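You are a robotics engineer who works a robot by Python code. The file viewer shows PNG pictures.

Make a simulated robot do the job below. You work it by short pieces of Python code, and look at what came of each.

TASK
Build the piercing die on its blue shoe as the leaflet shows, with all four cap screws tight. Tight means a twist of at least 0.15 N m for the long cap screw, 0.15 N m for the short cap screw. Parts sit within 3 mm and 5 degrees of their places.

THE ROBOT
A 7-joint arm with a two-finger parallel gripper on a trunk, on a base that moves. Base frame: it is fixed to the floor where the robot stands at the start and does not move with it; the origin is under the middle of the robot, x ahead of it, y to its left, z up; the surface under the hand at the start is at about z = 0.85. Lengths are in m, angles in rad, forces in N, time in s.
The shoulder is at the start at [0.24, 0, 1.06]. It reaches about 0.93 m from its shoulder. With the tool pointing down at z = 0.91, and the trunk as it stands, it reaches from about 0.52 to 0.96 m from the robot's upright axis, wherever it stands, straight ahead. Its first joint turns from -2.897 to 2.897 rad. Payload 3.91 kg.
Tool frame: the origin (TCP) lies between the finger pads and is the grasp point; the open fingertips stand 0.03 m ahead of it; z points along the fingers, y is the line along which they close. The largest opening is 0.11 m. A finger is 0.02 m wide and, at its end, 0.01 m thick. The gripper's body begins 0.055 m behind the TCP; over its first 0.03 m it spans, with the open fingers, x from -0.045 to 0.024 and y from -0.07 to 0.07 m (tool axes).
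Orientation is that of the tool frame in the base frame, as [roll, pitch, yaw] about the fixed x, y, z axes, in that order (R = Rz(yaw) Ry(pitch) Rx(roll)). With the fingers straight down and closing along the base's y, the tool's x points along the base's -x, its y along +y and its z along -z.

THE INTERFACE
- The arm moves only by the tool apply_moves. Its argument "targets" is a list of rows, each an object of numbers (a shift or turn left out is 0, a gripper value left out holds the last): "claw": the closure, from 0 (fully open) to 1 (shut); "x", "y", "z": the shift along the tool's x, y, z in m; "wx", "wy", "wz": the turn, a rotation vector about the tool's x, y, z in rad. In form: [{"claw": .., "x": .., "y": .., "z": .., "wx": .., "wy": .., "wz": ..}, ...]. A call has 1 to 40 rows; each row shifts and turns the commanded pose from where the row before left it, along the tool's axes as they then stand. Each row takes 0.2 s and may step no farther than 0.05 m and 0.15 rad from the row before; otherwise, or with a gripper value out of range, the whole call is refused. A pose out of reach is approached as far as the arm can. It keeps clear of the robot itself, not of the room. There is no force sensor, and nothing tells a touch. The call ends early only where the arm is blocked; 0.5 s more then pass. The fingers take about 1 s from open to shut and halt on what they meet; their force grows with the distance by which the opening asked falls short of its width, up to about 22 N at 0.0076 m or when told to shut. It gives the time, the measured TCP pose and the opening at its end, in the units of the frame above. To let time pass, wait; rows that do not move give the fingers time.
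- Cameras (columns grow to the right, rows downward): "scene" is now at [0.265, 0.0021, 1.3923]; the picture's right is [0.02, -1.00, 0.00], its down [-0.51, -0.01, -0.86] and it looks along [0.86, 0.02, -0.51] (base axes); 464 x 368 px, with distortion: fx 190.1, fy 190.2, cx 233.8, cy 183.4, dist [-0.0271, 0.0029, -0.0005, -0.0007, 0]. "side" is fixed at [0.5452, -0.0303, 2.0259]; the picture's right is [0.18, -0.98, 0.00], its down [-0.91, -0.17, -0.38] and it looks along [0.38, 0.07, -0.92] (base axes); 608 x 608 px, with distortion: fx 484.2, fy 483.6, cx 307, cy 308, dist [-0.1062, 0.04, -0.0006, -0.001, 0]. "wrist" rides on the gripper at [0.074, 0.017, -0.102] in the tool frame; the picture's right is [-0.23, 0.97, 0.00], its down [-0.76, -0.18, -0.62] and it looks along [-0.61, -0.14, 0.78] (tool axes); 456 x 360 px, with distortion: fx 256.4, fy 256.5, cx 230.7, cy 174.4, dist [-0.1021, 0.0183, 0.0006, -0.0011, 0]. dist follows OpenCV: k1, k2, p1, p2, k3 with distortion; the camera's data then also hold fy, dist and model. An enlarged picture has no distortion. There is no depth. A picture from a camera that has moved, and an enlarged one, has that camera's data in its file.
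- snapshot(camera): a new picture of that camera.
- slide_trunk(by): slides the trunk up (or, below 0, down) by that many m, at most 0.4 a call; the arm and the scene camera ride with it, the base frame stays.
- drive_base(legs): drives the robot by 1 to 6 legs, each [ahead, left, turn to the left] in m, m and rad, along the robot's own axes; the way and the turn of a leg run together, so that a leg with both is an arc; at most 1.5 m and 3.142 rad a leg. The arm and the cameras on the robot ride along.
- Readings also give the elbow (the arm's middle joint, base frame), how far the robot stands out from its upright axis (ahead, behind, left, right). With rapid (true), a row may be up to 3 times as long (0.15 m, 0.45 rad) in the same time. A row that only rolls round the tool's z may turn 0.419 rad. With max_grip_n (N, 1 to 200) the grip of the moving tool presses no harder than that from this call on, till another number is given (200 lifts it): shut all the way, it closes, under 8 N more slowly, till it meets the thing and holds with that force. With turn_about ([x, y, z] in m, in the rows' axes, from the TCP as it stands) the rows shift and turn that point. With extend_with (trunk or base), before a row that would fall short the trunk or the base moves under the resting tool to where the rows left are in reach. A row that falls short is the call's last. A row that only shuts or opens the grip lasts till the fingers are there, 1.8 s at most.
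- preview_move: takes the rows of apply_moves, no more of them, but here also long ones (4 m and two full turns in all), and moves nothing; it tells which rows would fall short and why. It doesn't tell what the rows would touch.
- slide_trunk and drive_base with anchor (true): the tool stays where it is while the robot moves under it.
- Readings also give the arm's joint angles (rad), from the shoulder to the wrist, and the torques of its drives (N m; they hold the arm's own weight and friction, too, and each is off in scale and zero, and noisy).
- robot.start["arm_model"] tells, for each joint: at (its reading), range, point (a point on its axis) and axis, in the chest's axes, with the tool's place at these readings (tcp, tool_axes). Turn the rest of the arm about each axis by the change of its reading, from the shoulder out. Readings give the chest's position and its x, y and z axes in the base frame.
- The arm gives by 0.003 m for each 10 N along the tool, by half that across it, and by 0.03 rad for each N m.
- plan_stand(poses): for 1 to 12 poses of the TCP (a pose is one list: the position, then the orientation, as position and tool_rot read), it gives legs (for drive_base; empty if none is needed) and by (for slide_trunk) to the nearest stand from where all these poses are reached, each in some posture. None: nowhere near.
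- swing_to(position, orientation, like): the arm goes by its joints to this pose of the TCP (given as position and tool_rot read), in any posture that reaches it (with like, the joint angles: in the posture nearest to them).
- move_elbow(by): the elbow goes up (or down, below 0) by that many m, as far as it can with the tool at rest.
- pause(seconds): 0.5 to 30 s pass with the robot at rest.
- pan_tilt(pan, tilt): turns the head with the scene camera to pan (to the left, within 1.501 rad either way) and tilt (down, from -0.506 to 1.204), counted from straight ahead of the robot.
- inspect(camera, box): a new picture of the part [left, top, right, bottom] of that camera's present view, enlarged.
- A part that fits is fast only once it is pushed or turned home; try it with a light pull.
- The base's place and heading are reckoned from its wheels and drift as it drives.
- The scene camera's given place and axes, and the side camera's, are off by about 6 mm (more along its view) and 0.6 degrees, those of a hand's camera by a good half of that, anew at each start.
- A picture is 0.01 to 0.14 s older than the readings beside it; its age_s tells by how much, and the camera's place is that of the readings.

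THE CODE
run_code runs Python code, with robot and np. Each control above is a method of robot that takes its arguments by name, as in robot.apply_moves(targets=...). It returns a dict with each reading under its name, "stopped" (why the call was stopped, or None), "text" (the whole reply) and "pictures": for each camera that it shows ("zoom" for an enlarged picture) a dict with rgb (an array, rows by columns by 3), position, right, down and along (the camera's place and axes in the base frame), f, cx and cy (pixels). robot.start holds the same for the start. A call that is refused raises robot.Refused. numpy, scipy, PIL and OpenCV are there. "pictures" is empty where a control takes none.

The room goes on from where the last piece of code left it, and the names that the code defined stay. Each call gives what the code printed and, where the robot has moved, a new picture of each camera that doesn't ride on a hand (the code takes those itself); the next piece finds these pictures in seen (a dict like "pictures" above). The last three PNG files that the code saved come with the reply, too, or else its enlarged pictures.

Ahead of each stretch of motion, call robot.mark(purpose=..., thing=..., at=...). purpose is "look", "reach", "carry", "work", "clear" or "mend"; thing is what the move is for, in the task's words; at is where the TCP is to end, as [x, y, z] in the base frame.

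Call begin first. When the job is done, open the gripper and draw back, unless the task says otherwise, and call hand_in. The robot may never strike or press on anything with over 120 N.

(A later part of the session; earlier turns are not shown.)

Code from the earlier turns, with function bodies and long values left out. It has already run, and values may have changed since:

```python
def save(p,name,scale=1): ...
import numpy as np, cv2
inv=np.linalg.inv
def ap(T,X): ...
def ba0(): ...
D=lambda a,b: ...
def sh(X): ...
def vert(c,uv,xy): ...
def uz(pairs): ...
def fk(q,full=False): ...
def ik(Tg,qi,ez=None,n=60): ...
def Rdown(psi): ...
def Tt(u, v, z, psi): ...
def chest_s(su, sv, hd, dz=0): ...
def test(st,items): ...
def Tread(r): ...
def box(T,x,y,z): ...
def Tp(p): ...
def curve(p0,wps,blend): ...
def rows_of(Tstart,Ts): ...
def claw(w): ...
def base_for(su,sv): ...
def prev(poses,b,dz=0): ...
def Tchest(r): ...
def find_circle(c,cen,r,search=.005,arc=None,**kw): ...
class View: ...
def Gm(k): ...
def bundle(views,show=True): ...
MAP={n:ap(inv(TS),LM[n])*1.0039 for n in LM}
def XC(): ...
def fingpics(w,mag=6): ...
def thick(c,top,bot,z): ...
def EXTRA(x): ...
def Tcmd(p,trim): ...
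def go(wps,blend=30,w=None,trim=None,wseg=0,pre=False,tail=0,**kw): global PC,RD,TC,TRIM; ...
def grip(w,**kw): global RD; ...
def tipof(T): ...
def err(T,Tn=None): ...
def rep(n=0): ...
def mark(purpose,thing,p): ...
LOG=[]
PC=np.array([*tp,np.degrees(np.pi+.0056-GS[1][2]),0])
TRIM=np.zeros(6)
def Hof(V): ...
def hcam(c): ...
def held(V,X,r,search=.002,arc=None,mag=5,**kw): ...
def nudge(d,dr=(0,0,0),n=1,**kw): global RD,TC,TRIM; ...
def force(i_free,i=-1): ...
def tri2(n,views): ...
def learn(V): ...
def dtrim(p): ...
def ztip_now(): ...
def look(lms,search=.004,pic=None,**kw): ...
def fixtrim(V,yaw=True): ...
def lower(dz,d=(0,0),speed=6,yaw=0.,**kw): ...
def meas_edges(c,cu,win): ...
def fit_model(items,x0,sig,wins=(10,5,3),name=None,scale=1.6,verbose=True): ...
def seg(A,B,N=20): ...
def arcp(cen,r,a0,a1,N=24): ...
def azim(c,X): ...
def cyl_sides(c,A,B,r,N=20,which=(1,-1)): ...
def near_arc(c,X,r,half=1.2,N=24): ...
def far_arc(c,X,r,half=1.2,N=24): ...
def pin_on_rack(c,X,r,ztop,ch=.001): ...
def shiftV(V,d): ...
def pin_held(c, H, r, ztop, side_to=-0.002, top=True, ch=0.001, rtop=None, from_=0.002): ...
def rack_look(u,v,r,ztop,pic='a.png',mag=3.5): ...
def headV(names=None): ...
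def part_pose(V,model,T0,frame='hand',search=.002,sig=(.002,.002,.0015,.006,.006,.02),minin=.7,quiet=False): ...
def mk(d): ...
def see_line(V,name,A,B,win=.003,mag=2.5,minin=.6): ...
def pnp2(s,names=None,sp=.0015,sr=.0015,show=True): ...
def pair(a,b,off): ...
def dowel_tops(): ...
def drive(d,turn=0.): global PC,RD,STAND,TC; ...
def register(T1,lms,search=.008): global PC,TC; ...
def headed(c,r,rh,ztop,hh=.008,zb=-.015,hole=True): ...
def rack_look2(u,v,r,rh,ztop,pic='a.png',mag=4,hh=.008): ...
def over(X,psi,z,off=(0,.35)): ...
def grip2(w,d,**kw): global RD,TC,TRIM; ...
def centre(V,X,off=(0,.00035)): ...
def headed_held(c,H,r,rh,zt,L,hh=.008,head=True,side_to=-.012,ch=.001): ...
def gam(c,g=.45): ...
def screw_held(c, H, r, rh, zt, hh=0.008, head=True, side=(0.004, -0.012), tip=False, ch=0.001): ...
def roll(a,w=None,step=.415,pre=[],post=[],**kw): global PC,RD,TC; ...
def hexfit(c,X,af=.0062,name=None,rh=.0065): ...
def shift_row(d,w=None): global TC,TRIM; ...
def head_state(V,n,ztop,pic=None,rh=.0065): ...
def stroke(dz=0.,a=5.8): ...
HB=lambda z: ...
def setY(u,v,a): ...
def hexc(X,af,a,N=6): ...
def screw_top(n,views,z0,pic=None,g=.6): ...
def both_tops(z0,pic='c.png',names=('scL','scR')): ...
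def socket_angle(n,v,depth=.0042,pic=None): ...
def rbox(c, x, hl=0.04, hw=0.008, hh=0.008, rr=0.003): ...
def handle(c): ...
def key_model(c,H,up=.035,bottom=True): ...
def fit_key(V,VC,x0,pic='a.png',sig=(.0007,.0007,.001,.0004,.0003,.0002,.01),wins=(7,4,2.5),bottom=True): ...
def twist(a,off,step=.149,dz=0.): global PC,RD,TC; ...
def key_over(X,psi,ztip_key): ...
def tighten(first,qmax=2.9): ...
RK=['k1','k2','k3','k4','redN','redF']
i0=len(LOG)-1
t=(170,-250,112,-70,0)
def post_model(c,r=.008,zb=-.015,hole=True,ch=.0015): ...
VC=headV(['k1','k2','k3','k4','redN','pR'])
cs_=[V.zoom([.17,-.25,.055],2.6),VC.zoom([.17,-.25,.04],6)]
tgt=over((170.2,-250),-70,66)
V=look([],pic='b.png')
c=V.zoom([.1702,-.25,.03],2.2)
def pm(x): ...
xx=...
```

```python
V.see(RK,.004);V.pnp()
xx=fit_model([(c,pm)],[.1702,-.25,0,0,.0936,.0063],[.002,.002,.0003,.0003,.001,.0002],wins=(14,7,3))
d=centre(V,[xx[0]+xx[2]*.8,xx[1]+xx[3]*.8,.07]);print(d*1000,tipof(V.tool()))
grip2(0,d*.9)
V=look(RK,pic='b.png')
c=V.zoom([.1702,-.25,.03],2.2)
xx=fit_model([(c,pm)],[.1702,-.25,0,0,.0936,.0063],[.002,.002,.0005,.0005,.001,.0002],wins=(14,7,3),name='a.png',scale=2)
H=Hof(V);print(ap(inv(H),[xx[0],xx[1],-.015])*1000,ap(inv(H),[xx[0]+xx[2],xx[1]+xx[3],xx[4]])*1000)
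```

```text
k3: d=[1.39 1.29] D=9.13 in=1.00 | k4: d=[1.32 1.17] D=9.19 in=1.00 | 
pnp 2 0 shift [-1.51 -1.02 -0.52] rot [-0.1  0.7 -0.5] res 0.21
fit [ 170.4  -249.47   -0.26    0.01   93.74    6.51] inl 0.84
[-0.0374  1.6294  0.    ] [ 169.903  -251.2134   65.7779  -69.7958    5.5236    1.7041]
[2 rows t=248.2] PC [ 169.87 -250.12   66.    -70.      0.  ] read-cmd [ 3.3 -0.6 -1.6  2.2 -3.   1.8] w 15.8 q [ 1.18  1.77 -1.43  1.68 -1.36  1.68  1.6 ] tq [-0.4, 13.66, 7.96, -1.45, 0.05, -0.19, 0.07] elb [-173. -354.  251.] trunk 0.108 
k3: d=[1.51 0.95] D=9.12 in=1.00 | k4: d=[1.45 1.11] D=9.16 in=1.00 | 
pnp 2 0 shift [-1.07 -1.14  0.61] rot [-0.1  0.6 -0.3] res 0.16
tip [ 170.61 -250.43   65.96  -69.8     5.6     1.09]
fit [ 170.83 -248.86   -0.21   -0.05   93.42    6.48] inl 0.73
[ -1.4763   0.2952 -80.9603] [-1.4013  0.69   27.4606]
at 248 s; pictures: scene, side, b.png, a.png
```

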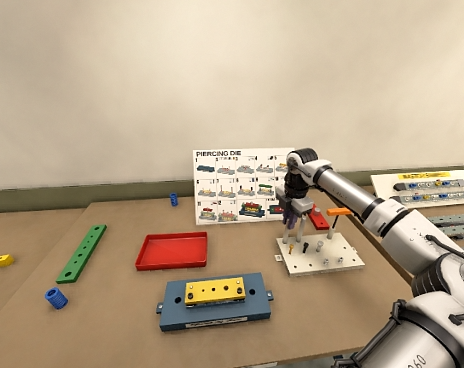

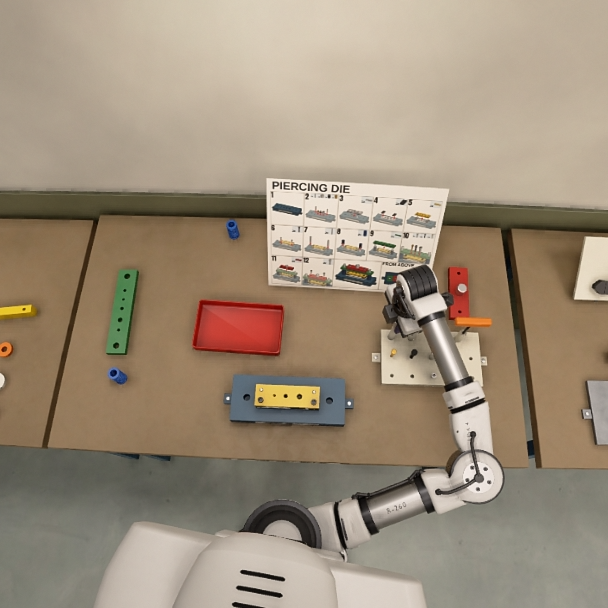

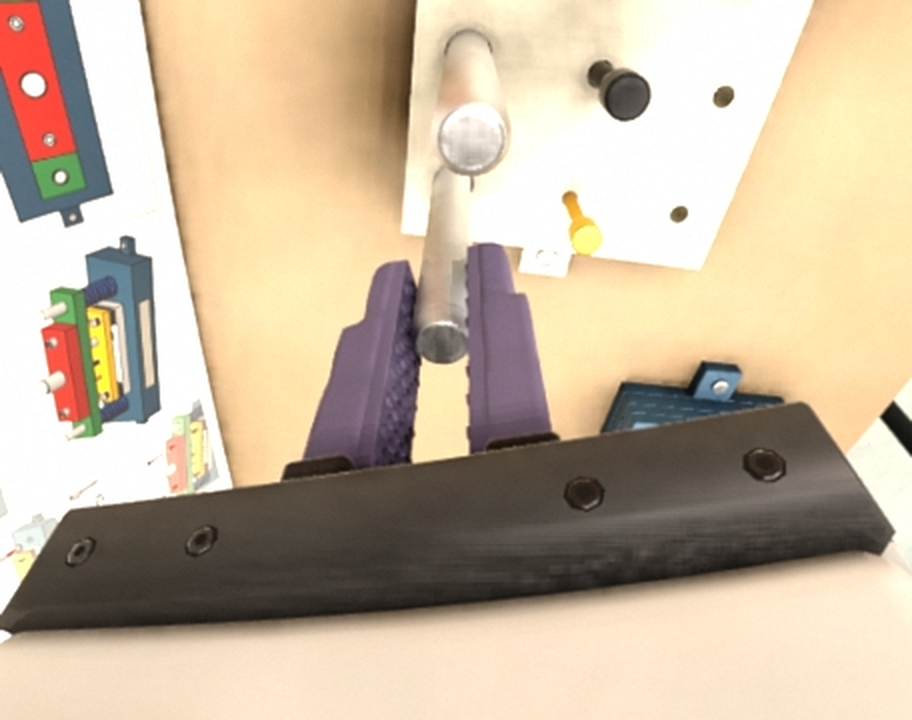

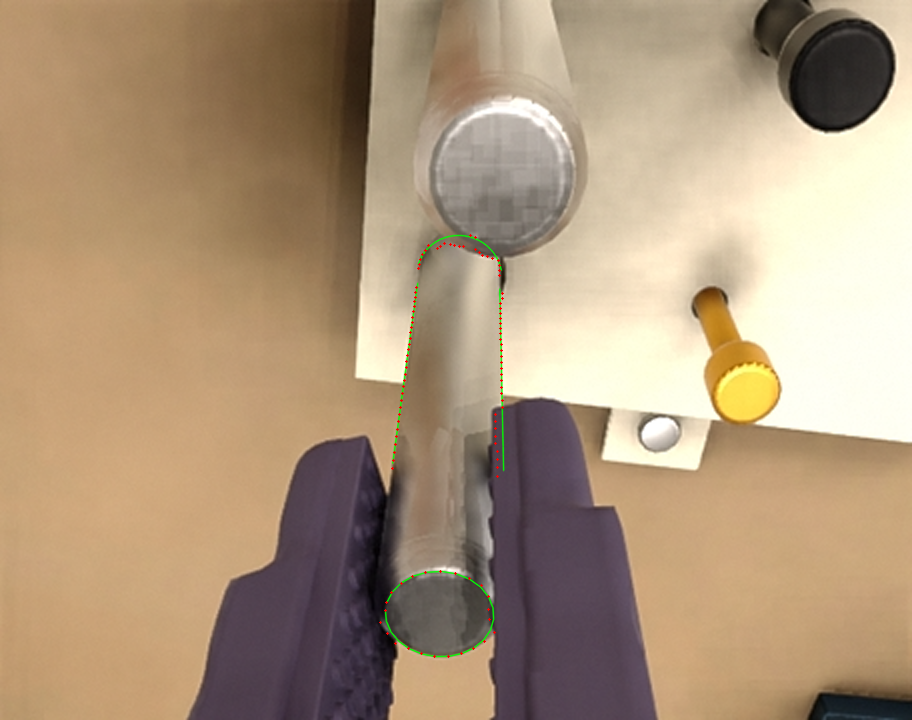

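```python
XP=np.array([-1.4,.35])
tgt=over((0,98),-70,104,off=XP)
mark('carry','guide post',over((0,98),-70,72,off=XP))
p0=PC.copy()
wps=[(p0[0],p0[1],92,-70,0,9),(p0[0],p0[1],165,-70,0),(tgt[0],tgt[1],165,-70,0),tgt+(22,)]
print(go(wps,blend=[5,40,35],pre=True), dtrim(tgt)*1000, TRIM*1000)
```

```text
(17, 'every row is in reach') [-3.0373  0.2362  2.5796 -0.     -0.      1.9346] [-2.0825  0.6135  2.3115  0.      0.      2.0282]
at 248 s; pictures: scene, side
```

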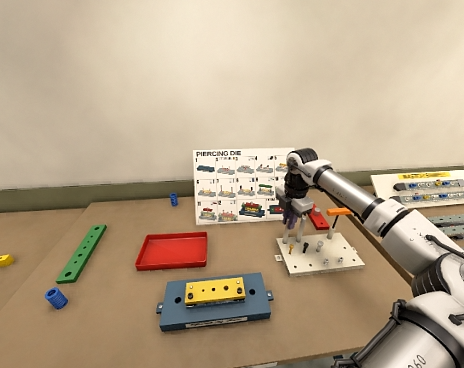

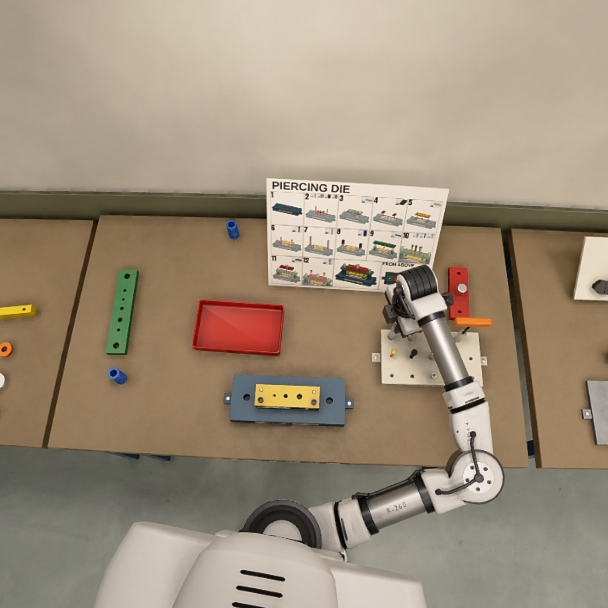

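```python
tgt=over((0,98),-70,106,off=XP)
wps=[(p0[0],p0[1],92,-70,0,9),(p0[0],p0[1],165,-70,0),(tgt[0],tgt[1],165,-70,0),tgt+(22,)]
go(wps,blend=[5,40,35])
V=look(['Yg','Yb','Ys','pR','pL'],pic='b.png')
c=V.zoom([0,.098,.03],2.5);save(c.p,'a.png',2)
VC=headV(['pR','Yg','Yb','Ys']);cc=VC.zoom([0,.098,.03],5);save(cc.p,'c.png',2)
```

```text
[17 rows t=252.1] PC [  0.15  96.56 106.   -70.     0.  ] read-cmd [ 2.7 -3.8 -3.9 -1.  -3.1  2.8] w 15.6 q [ 0.77  1.93 -1.18  2.32 -1.05  1.59  2.7 ] tq [-0.28, 9.33, 6.24, -3.29, 0.05, 0.02, 0.09] elb [ -63. -257.  318.] trunk 0.108 
pL FAIL (np.float64(0.54), np.float64(16.7)) | 
tip [  0.61  96.94 104.62 -69.79   3.52   0.46]
pnp 4 0 shift [-0.15  0.02  0.13] rot [-0.1  0.1 -0. ] res 0.11
at 252 s; pictures: scene, side, b.png, a.png, c.png
```

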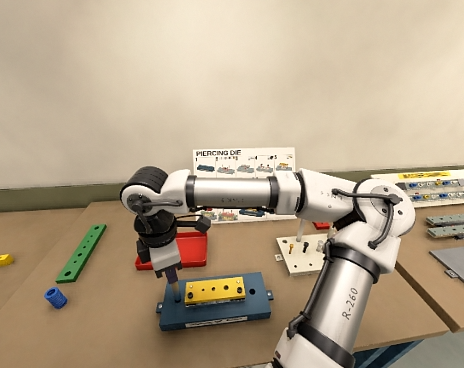

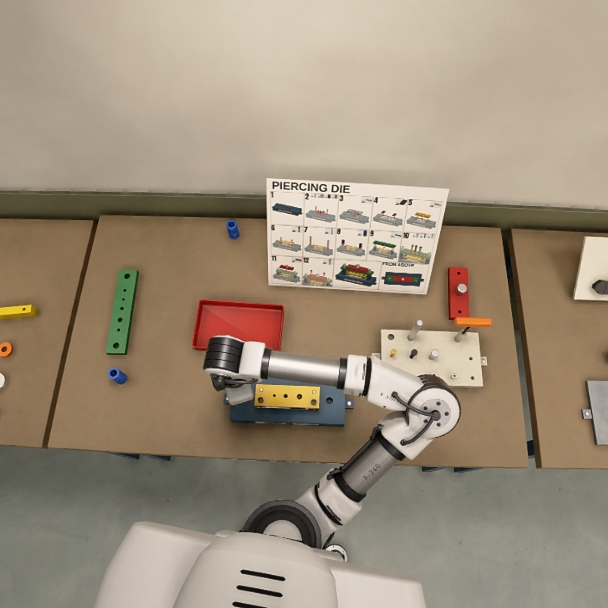

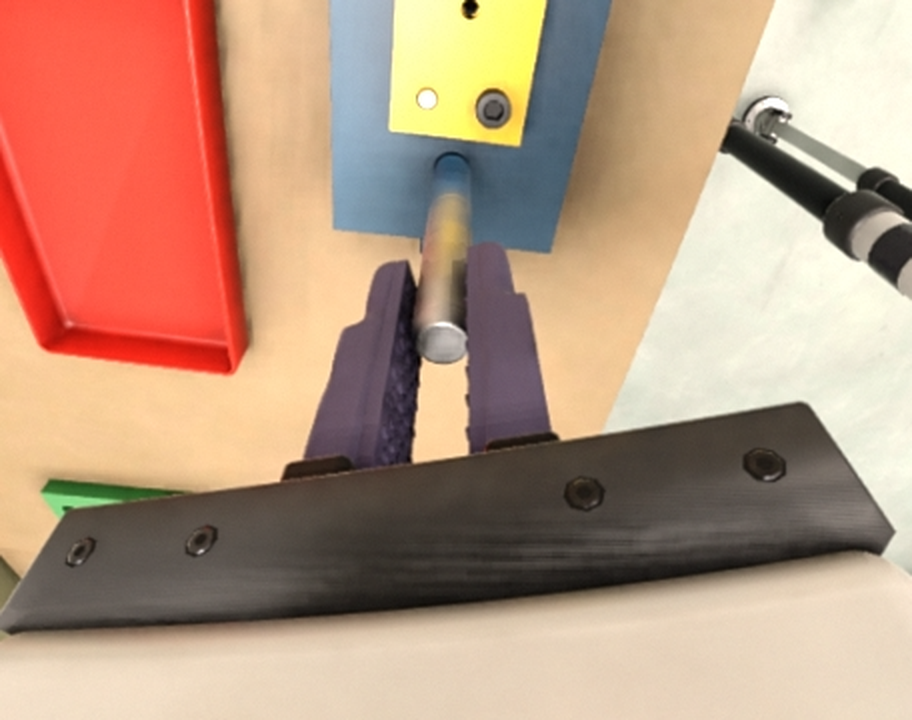

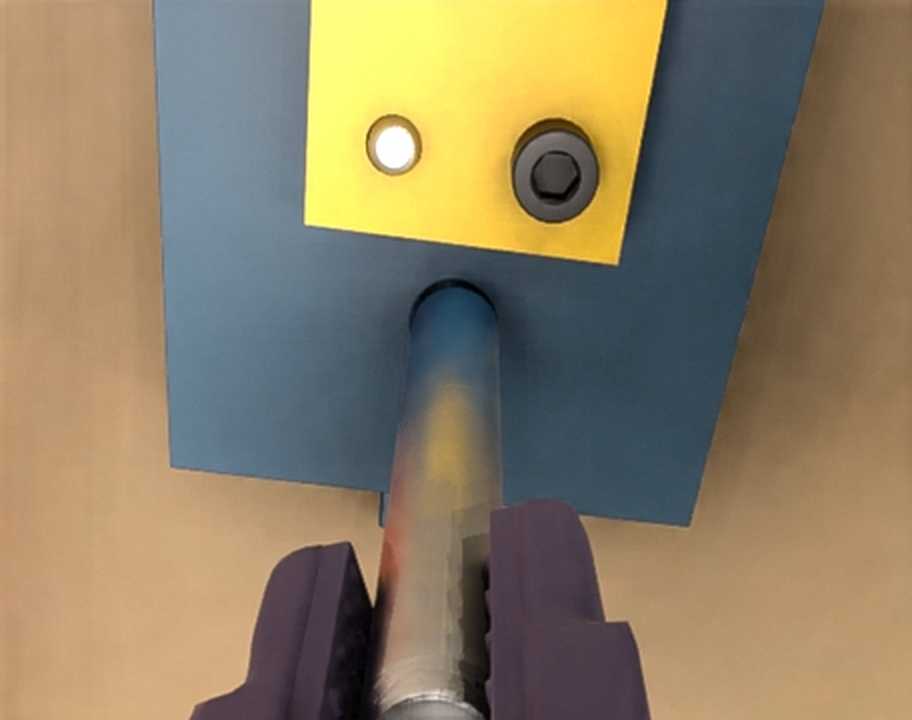

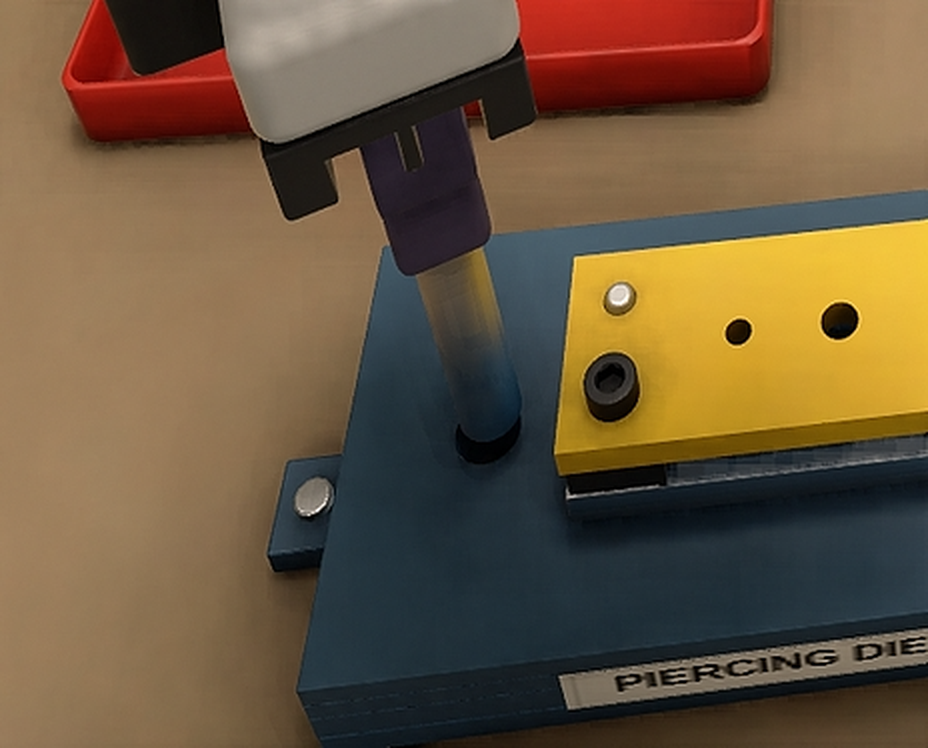

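```python
def post_fit(V,VC,n,z0,pic='a.png',ztop=None):
    X=MAP[n];H=Hof(V)
    c=gam(V.zoom([X[0],X[1],z0+.028],3.6),.7);cc=gam(VC.zoom([X[0],X[1],z0+.02],6),.6)
    T0=ap(H,[XP[0]/1000,XP[1]/1000,.0275])
    def at(x,z): 
        B=np.array(x[:3]);A=np.array([x[3],x[4],T0[2]]);return B+(A-B)*(z-B[2])/(T0[2]-B[2])
    def fw(x): return cyl_sides(c,at(x,x[2]+.006),at(x,x[2]+.07),.008,N=30)+[near_arc(c,at(x,x[2]+.0025),.008,1.2)]
    def fc(x): return cyl_sides(cc,at(x,x[2]+.006),at(x,x[2]+.06),.008,N=30)+[near_arc(cc,at(x,x[2]+.0025),.008,1.2)]
    x=fit_model([(c,fw),(cc,fc)],[X[0],X[1],z0,T0[0],T0[1]],[.002,.002,.003,.0004,.0004],wins=(8,5,3),name=pic,scale=1.6)
    print('foot-hole',np.round((x[:3]-X)*1000,2),'top-hole',np.round((x[3:5]-X[:2])*1000,2),'foot in hand',np.round(ap(inv(H),x[:3])*1000,2));return x
a=azim(V.cams[0],MAP['pL'])
V.see(['pL'],.001,arcs={'pL':(a-1.2,a+1.2)})
see_line(V,'end',[.048,.1347,0],[.02,.1347,0],mag=5);see_line(V,'rear',[.0548,.07,0],[.0548,.125,0],mag=4);see_line(V,'front',[-.0548,.07,0],[-.0548,.125,0],mag=4)
V.pnp();print(tipof(V.tool()))
xp=post_fit(V,VC,'pL',.007)
```

```text
pL FAIL (np.float64(0.58), np.float64(19.6)) | 
end [0.   1.87] [-0.    1.82] 1.0 | rear [ 0.9 -0. ] [ 1.29 -0.  ] 1.0 | front [1.14 0.  ] [1.09 0.  ] 1.0 | pnp 0 3 shift [-0.92 -1.68  0.17] rot [ 0.9  1.  -0.5] res 1.04
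[ -0.4297  95.1303 104.7227 -69.7323   3.1403  -0.4486]
fit [-0.29 95.79  7.93 -0.47 96.34] inl 0.98
foot-hole [-0.29 -2.21  7.93] top-hole [-0.47 -1.66] foot in hand [ -0.72   0.09 -96.79]
at 252 s; pictures: a.png
```

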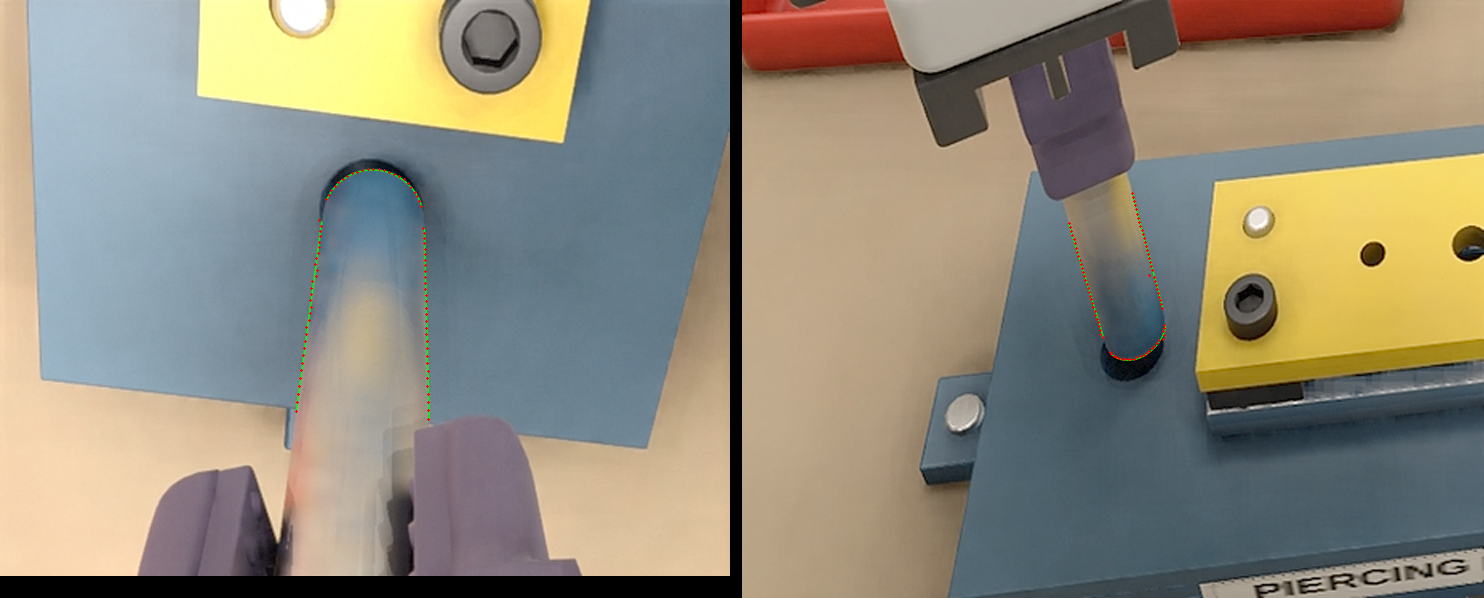

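```python
def hole_in(c,n,z0,rr=.008375,half=1.2):
    X=MAP[n];return fit_model([(c,lambda x:[near_arc(c,[x[0],x[1],X[2]],rr,half)])],X[:2],[.002,.002],wins=(4,2.5,2))-X[:2]
e1=hole_in(gam(V.cams[-1],.7),'pL',0,half=1.0);e2=hole_in(gam(VC.cams[-1],.6),'pL',0,half=1.5);print(e1*1000,e2*1000)
learn(V)
lower(6.4,d=(.0003,.0021))
def shoe_look(n,pic='b.png'):
    s=np.sign(MAP[n][1]);V=look([],pic=pic)
    return V
V=look([],pic='b.png')
see_line(V,'end',[.048,.1347,0],[.02,.1347,0],mag=5);see_line(V,'rear',[.0548,.07,0],[.0548,.125,0],mag=4);see_line(V,'front',[-.0548,.07,0],[-.0548,.125,0],mag=4)
V.pnp();print(tipof(V.tool()))
VC=headV(['pR','Yg','Yb','Ys'])
xp=post_fit(V,VC,'pL',.0015)
```

```text
fit [ 0.12 97.93] inl 0.96
fit [ 0.24 98.18] inl 1.0
[ 0.1171 -0.0706] [0.2449 0.1788]
[2 rows t=252.8] PC [  0.15  96.56  99.6  -70.     0.  ] read-cmd [ 1.4 -1.5 -3.  -1.  -3.1  2.8] w 15.6 q [ 0.76  1.93 -1.2   2.32 -1.06  1.58  2.7 ] tq [0.08, 8.63, 6.44, -2.94, 0.05, -0.04, 0.07] elb [ -66. -258.  314.] trunk 0.108 

tip [  1.21  99.37  99.44 -69.84   6.88  -0.22]
end [-0.    1.97] [0.   1.89] 1.0 | rear [ 0.95 -0.  ] [ 1.35 -0.  ] 1.0 | front [ 1.02 -0.  ] [1.02 0.  ] 1.0 | pnp 0 3 shift [-0.89 -1.63 -0.14] rot [ 0.8  1.1 -0.6] res 1.05
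[  0.1846  97.6229  99.23   -69.778    6.4637  -1.1057]
pnp 4 0 shift [-0.14  0.03  0.17] rot [-0.1  0.1 -0. ] res 0.1
fit [ 0.58 98.2  -4.31  0.18 98.81] inl 0.92
foot-hole [ 0.58  0.2  -4.31] top-hole [0.18 0.81] foot in hand [  -0.74   -0.02 -103.54]
at 253 s; pictures: scene, side, b.png, a.png
```

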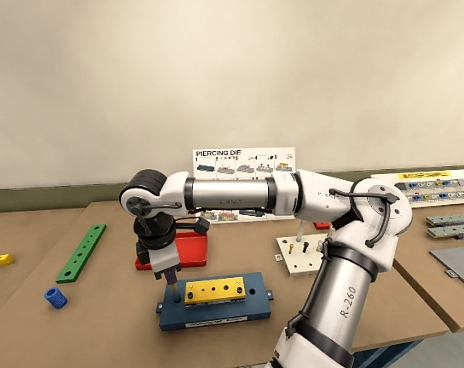

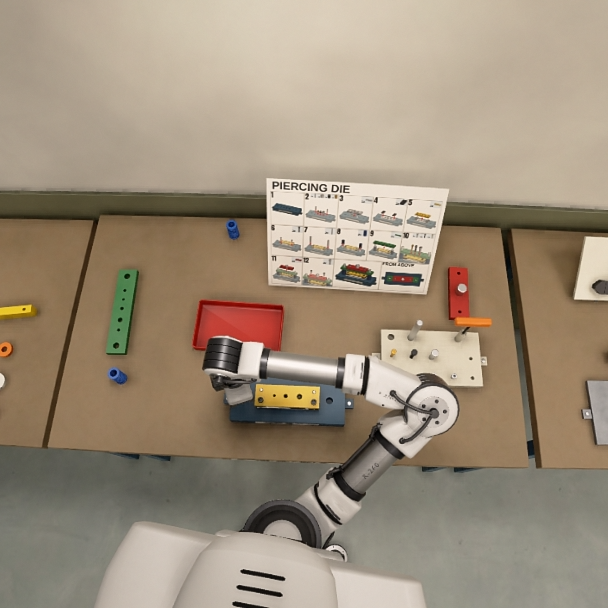

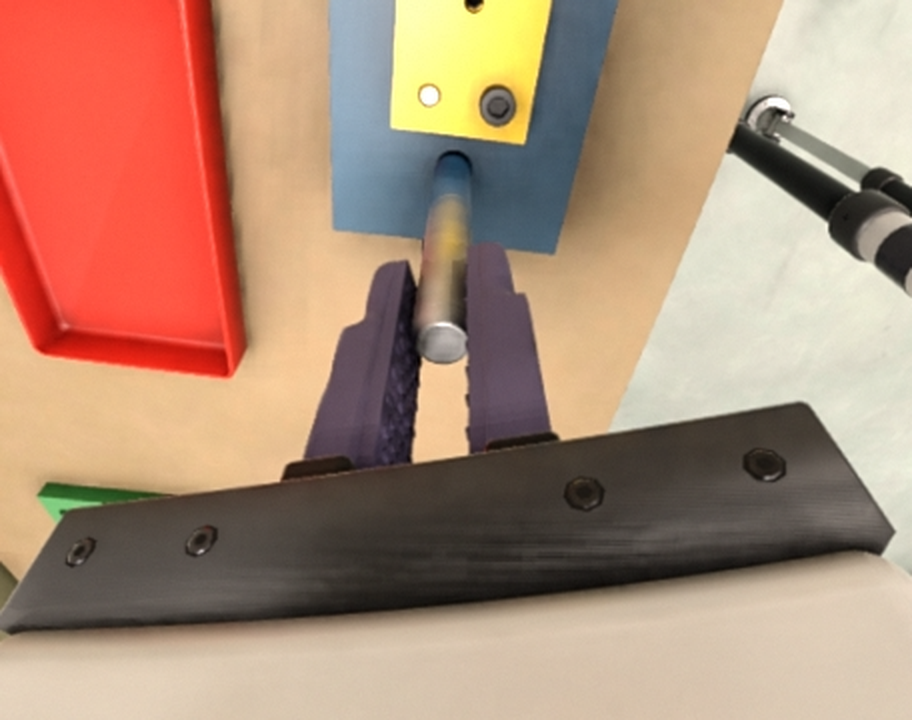

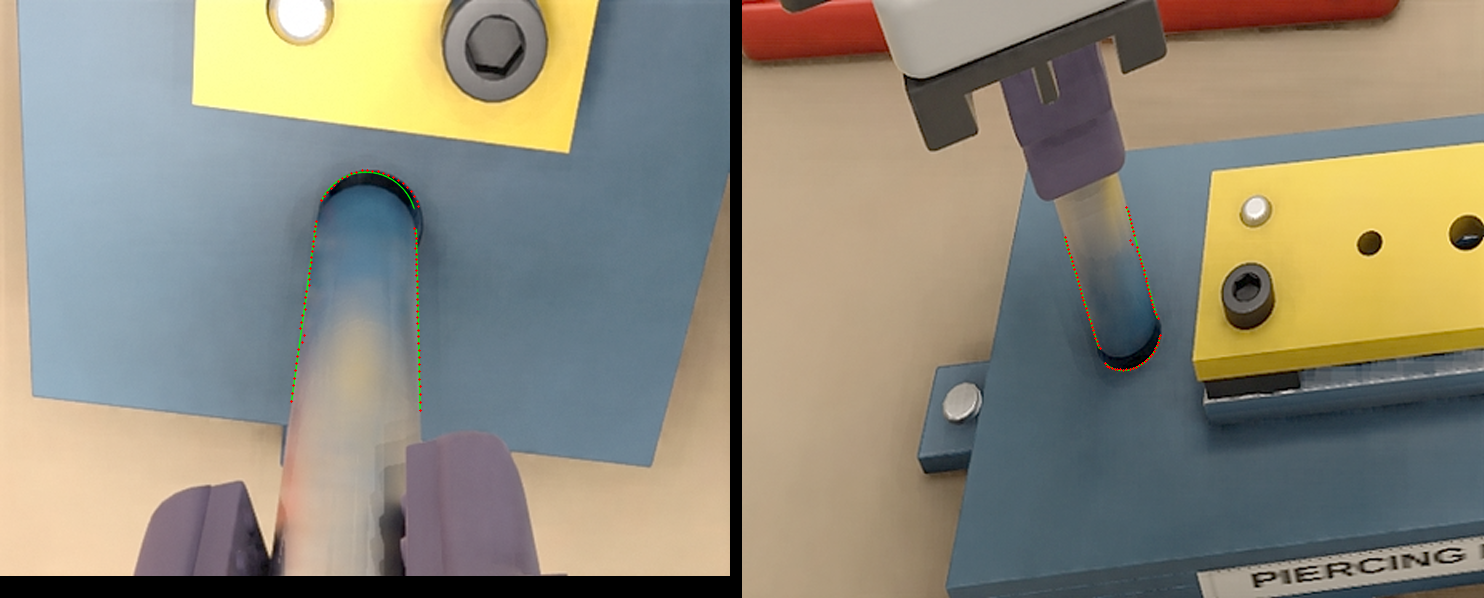

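```python
i0=len(LOG)-1
lower(14,d=(-.00045,-.0002),speed=5);print(force(i0),ztip_now())
V=look([],pic='b.png')
see_line(V,'end',[.048,.1347,0],[.02,.1347,0],mag=5);see_line(V,'rear',[.0548,.07,0],[.0548,.125,0],mag=4);see_line(V,'front',[-.0548,.07,0],[-.0548,.125,0],mag=4)
V.pnp();print(tipof(V.tool()))
def post_top(V): return held(V,np.array([XP[0]/1000,XP[1]/1000,.0275]),.0065,search=.004)
f=post_top(V)
```

```text
[3 rows t=253.8] PC [  0.15  96.56  85.6  -70.     0.  ] read-cmd [ 1.1 -1.1 -2.4 -2.9 -3.8  2.8] w 15.6 q [ 0.76  1.92 -1.24  2.34 -1.09  1.55  2.71] tq [-0.03, 8.57, 6.32, -2.92, 0.05, -0.04, 0.05] elb [ -61. -262.  312.] trunk 0.108 
[-0.1  -0.06  0.33  0.01 -0.02 -0.02] 0.08551803281379232

tip [  0.36  99.12  84.53 -69.9    5.63   0.78]
end [-0.    1.58] [0.   1.58] 1.0 | rear [0.38 0.  ] [ 0.87 -0.  ] 0.95 | front [0.72 0.  ] [ 0.76 -0.  ] 1.0 | pnp 0 3 shift [-0.47 -1.57  0.35] rot [ 0.8  1.3 -1.1] res 1.21
[ -0.2777  97.4392  84.8072 -69.8088   5.3751  -0.0843]
held [-1.39  0.53 27.5 ] D 13.0 in 0.86
at 254 s; pictures: scene, side, b.png
```

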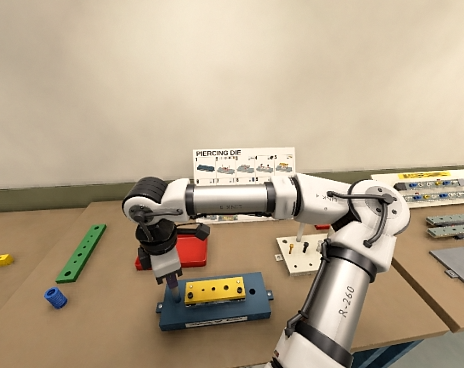

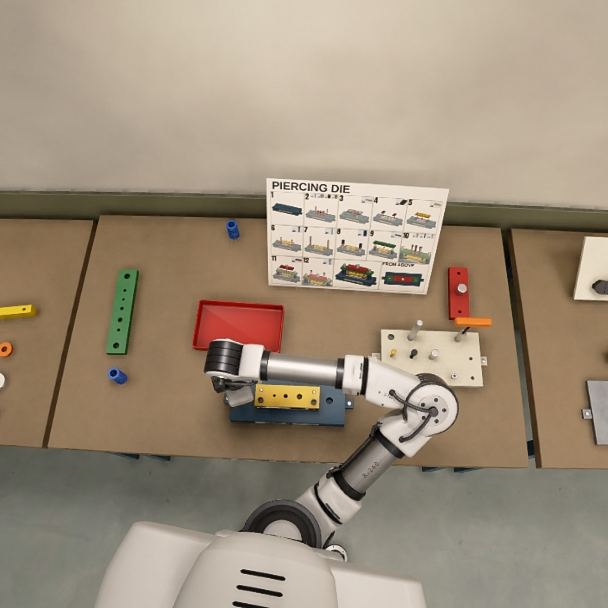

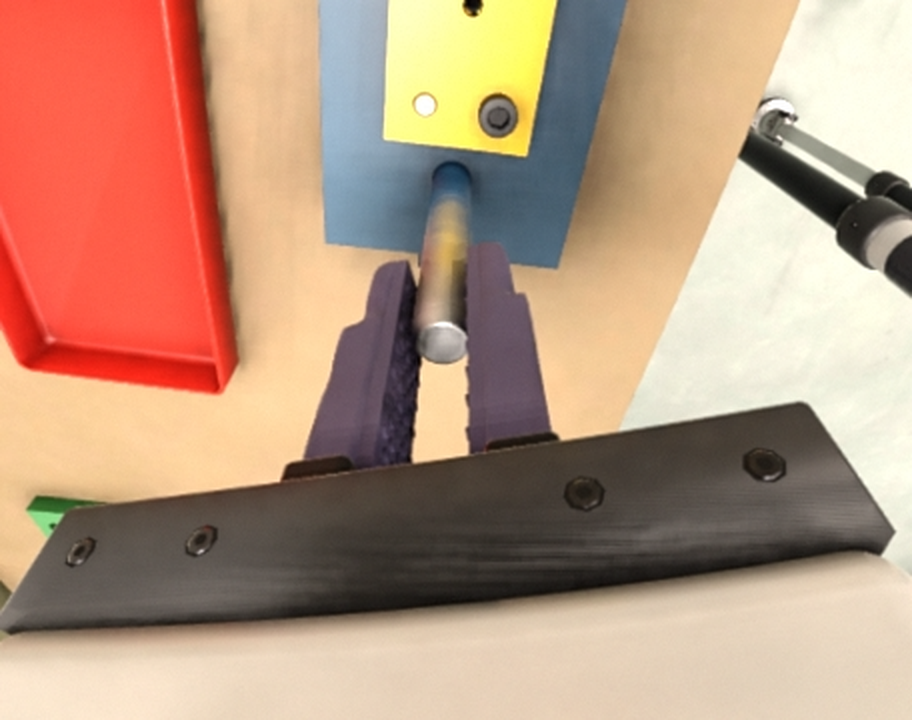

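```python
mark('work','guide post',over((0,98),-70,72,off=XP))
lower(14.5,speed=6);print(force(i0),ztip_now())
def lines_end(V,s):
    see_line(V,'end',[.048*s,.1347*s,0],[.02*s,.1347*s,0],mag=5);see_line(V,'rear',[.0548,.08*s,0],[.0548,.125*s,0],mag=4);see_line(V,'front',[-.0548,.08*s,0],[-.0548,.125*s,0],mag=4);V.pnp();print(np.round(tipof(V.tool()),2))
V=look([],pic='b.png');lines_end(V,1);f=post_top(V)
```

```text
[3 rows t=254.6] PC [  0.15  96.56  71.1  -70.     0.  ] read-cmd [ 2.8 -1.4 -1.5 -5.8 -1.5  1.8] w 15.7 q [ 0.76  1.92 -1.27  2.35 -1.12  1.53  2.72] tq [0.09, 8.62, 6.35, -2.47, 0.05, -0.25, 0.05] elb [ -58. -258.  305.] trunk 0.108 
[ 0.47 -0.69  1.39 -0.02  0.1  -0.02] 0.07191823725404499

tip [  1.    99.47  72.27 -69.92   2.7   -1.59]
end [0.   2.05] [-0.    2.08] 0.75 | rear [ 0.95 -0.  ] [1.41 0.  ] 0.98 | front [ 0.78 -0.  ] [0.83 0.  ] 1.0 | pnp 0 3 shift [-0.81 -1.58 -0.56] rot [ 0.7  1.2 -1. ] res 1.16
[  0.04  97.79  71.66 -69.83   2.46  -2.36]
held [-1.42  0.54 27.5 ] D 12.99 in 0.88
at 255 s; pictures: scene, side, b.png
```

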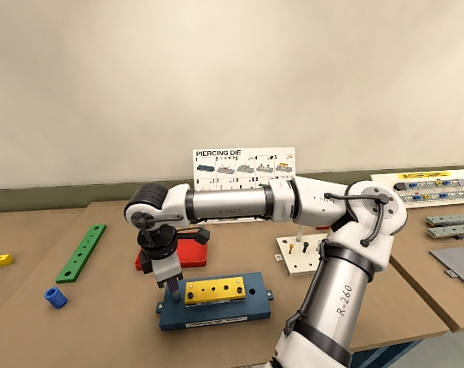

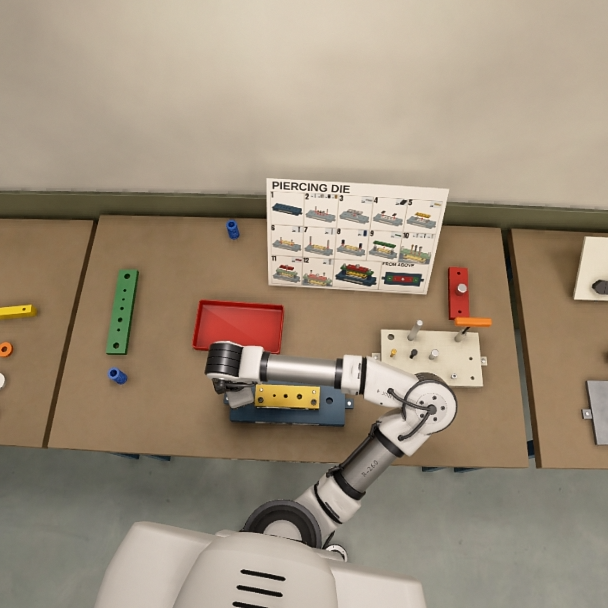

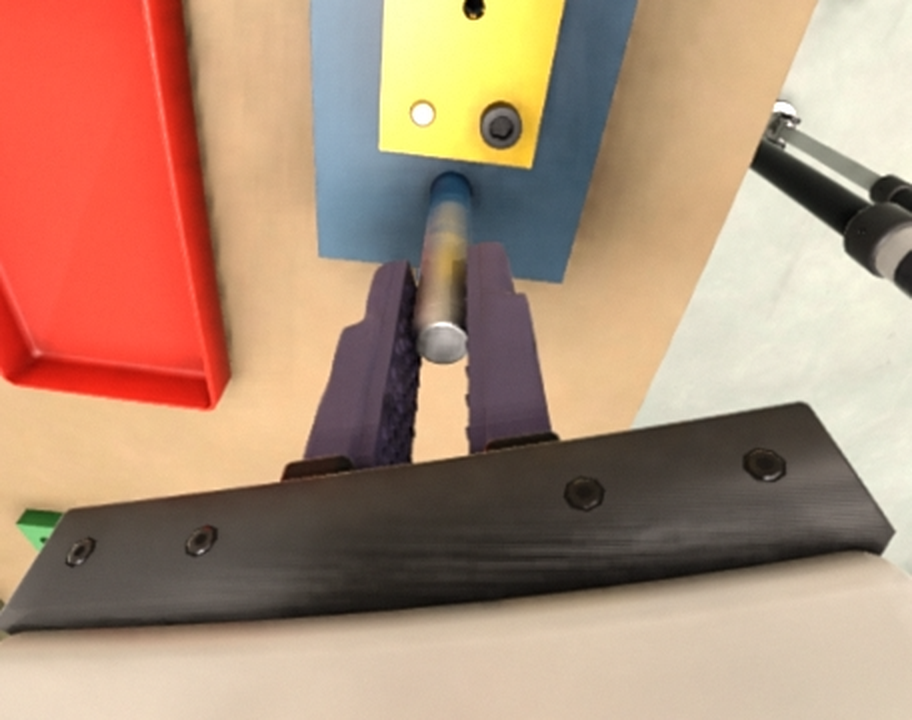

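```python
lower(2.5,speed=4);print(force(i0),ztip_now())
V=look([]);lines_end(V,1);f=post_top(V)
```

```text
[1 rows t=254.9] PC [  0.15  96.56  68.6  -70.     0.  ] read-cmd [ 2.7 -1.2  1.  -5.4 -2.6  1.8] w 15.6 q [ 0.75  1.92 -1.28  2.35 -1.12  1.53  2.72] tq [-1.06, 8.16, 3.84, -1.94, -0.12, -0.87, 0.04] elb [ -57. -261.  312.] trunk 0.108 
[-1.29 -3.64 10.42  0.06 -0.04 -0.03] 0.07191823725404498

tip [  0.92  99.66  72.28 -69.96   3.51  -2.77]
end [0.   2.14] [-0.    2.14] 0.73 | rear [ 0.95 -0.  ] [1.41 0.  ] 1.0 | front [0.77 0.  ] [0.83 0.  ] 1.0 | pnp 0 3 shift [-0.8  -1.64 -0.58] rot [ 0.7  1.2 -1. ] res 1.17
[ -0.04  97.92  71.64 -69.88   3.23  -3.54]
held [-1.42  0.54 27.5 ] D 12.99 in 0.87
at 255 s; pictures: scene, side, 953_zoom.png, 954_zoom.png, 955_zoom.png
```

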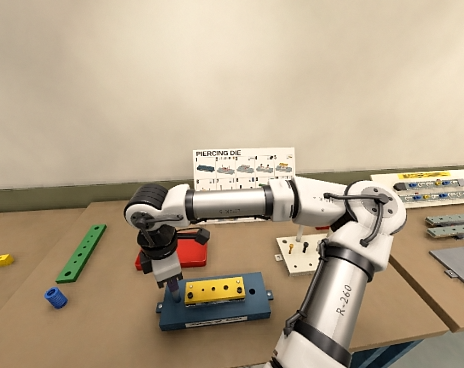

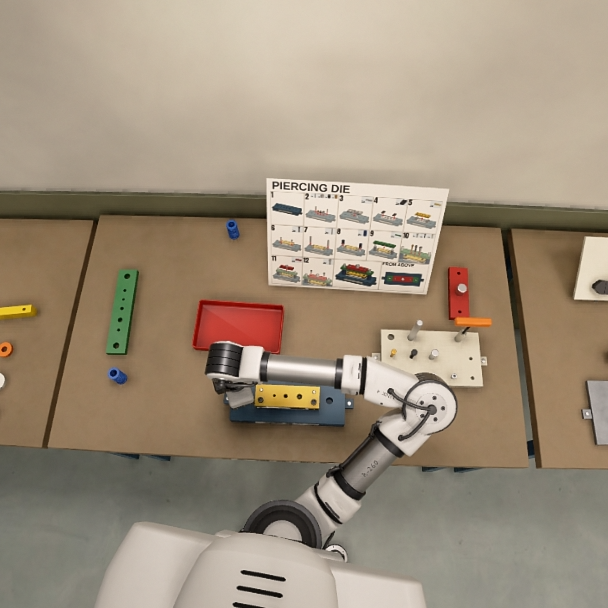

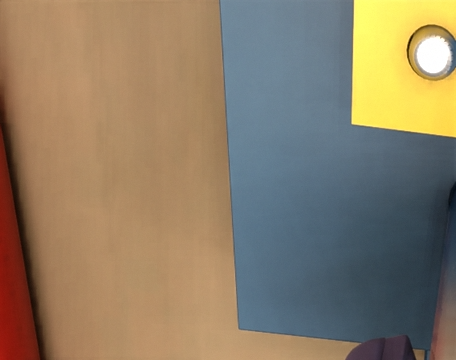

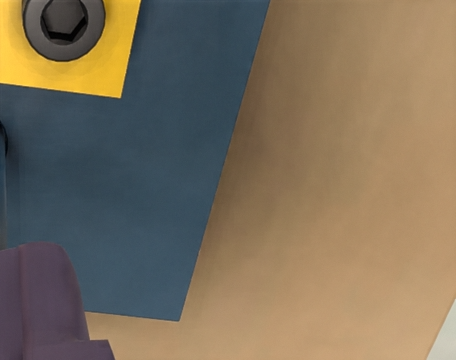

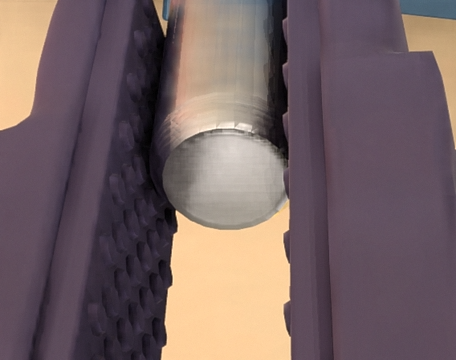

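```python
mark('clear','guide post',(0,97,120,-70,0))
grip2(38,np.array([0,0,.002]))
TRIM[2]-=.002;PC[2]+=2
tgt=over((170,-300),-70,110)
mark('reach','guide post',over((170,-300),-70,66))
go([(PC[0],PC[1],135,-70,0),(tgt[0],tgt[1],135,-70,0),tgt+(25,)],blend=[25,24],trim=TRIM+[.0005,-.0018,0,0,0,0])
V=look(RK,pic='b.png')
c=V.zoom([.170,-.30,.04],2.8)
x=fit_model([(c,post_model(c))],[.170,-.30,0,0,.0936,.0065],[.002,.002,.0004,.0004,.001,.0002],wins=(14,7,3),name='a.png',scale=2)
```

```text
[2 rows t=255.7] PC [  0.15  96.56  68.6  -70.     0.  ] read-cmd [ 2.2 -1.  -2.7 -5.1 -3.6 -0.2] w 37.4 q [ 0.75  1.92 -1.28  2.36 -1.13  1.53  2.72] tq [0.5, 8.51, 6.21, -2.39, 0.03, -0.01, 0.07] elb [ -58. -257.  308.] trunk 0.108 
[15 rows t=259.1] PC [ 169.67 -300.12  110.    -70.      0.  ] read-cmd [ 4.  -2.6 -3.3 -4.  -0.8  1.8] w 37.4 q [ 1.19  1.83 -1.4   1.52 -1.32  1.75  1.44] tq [0.16, 13.93, 7.73, -1.26, -0.04, -0.1, 0.13] elb [-181. -346.  270.] trunk 0.108 
k3: d=[1.13 1.99] D=9.07 in=1.00 | k4: d=[1.06 2.1 ] D=9.06 in=1.00 | 
pnp 2 0 shift [-0.76 -2.11  0.46] rot [ 0.1  0.7 -0.5] res 0.24
tip [ 172.62 -301.16  110.05  -69.82    1.31   -1.57]
fit [ 170.38 -300.18   -0.05    0.73   93.39    6.8 ] inl 0.92
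at 259 s; pictures: scene, side, b.png, a.png
```

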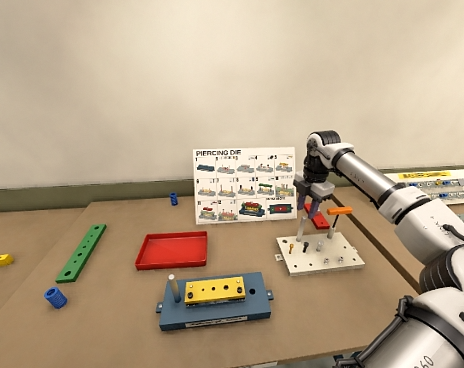

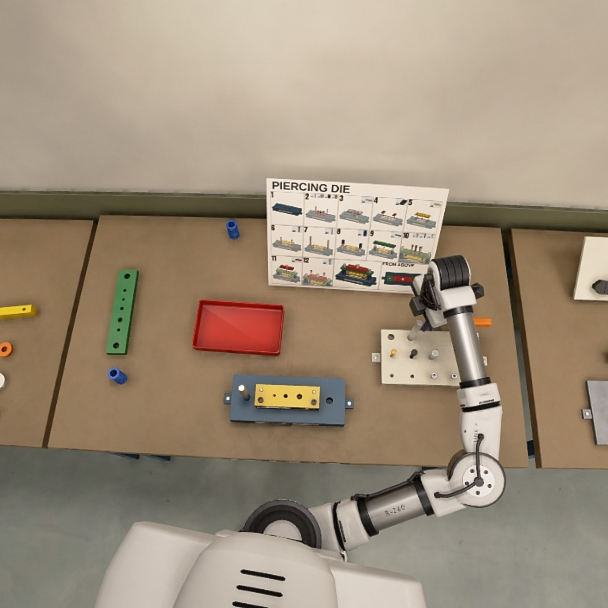

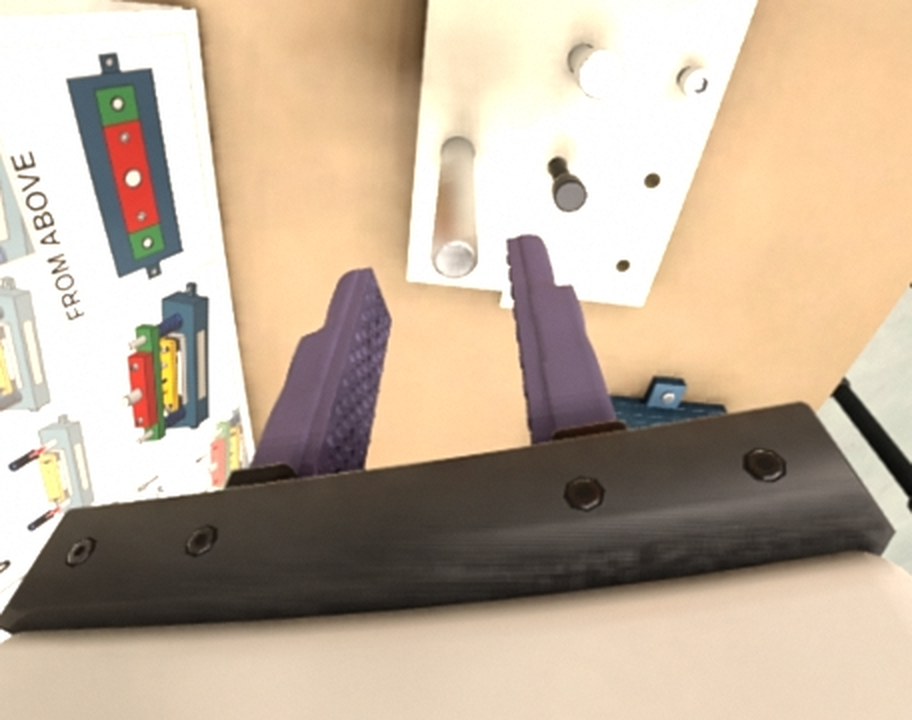

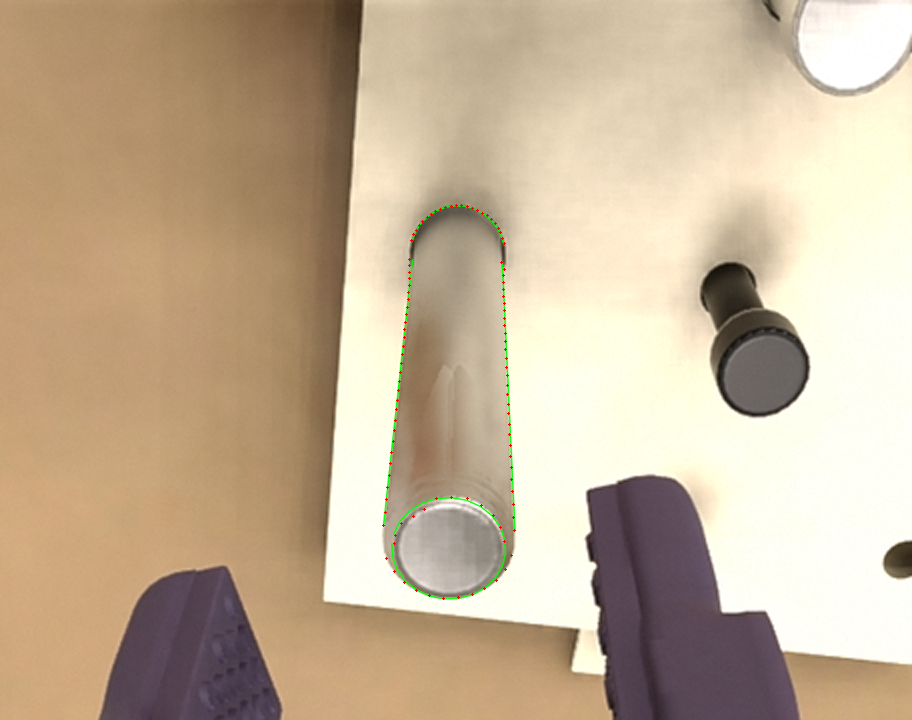

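```python
learn(V)
go([over((170.3,-299.8),-70,66)+(15,)],trim=fixtrim(V),early=True)
V=look(RK)
c=V.zoom([.1703,-.30,.03],2.2)
xx=fit_model([(c,pm)],[.1703,-.30,0,0,.0936,.0065],[.002,.002,.0003,.0003,.001,.0002],wins=(14,7,3))
d=centre(V,[xx[0]+xx[2]*.8,xx[1]+xx[3]*.8,.07]);print(d*1000)
assert np.linalg.norm(d)<.004
grip2(0,d)
V=look(RK,pic='b.png')
c=V.zoom([.1703,-.30,.03],2.2)
xx=fit_model([(c,pm)],[.1703,-.30,0,0,.0936,.0065],[.002,.002,.0005,.0005,.001,.0002],wins=(14,7,3),name='a.png',scale=2)
H=Hof(V);print(ap(inv(H),[xx[0],xx[1],-.015])*1000,ap(inv(H),[xx[0]+xx[2],xx[1]+xx[3],xx[4]])*1000)
```

```text
[4 rows t=260.3] PC [ 169.97 -299.92   66.    -70.      0.  ] read-cmd [ 3.3 -0.3 -2.1 -3.2 -2.9  7.1] w 37.4 q [ 1.22  1.78 -1.45  1.59 -1.36  1.68  1.47] tq [0.07, 13.75, 7.86, -1.44, 0.04, 0.01, 0.03] elb [-184. -353.  253.] trunk 0.108 
k3: d=[2.7  1.77] D=9.02 in=1.00 | k4: d=[2.67 2.06] D=9.06 in=1.00 | 
pnp 2 0 shift [-1.98 -2.39  1.15] rot [ 0.1  0.6 -0.1] res 0.1
tip [ 168.37 -298.3    65.37  -69.76    4.49   -0.73]
fit [ 170.21 -300.08   -0.21    2.2    91.87    6.58] inl 0.91
[ 1.3401 -0.1438  0.    ]
[2 rows t=261.2] PC [ 169.97 -299.92   66.    -70.      0.  ] read-cmd [ 3.5 -0.1 -2.3 -4.  -0.8  7. ] w 15.7 q [ 1.21  1.78 -1.45  1.58 -1.36  1.68  1.47] tq [-0.14, 14.14, 7.99, -1.19, 0.04, -0.03, 0.1] elb [-184. -355.  251.] trunk 0.108 
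k3: d=[0.18 0.55] D=9.07 in=1.00 | k4: d=[0.15 0.63] D=9.09 in=1.00 | 
pnp 2 0 shift [ 0.01 -0.7   0.28] rot [-0.   0.2 -0.2] res 0.09
tip [ 170.08 -298.79   65.3   -69.78    1.63   -1.06]
fit [ 170.54 -300.      0.24    1.05   93.33    6.49] inl 0.84
[  1.166   -0.0809 -80.2996] [ 0.4289  0.6364 28.034 ]
at 261 s; pictures: scene, side, b.png, a.png
```

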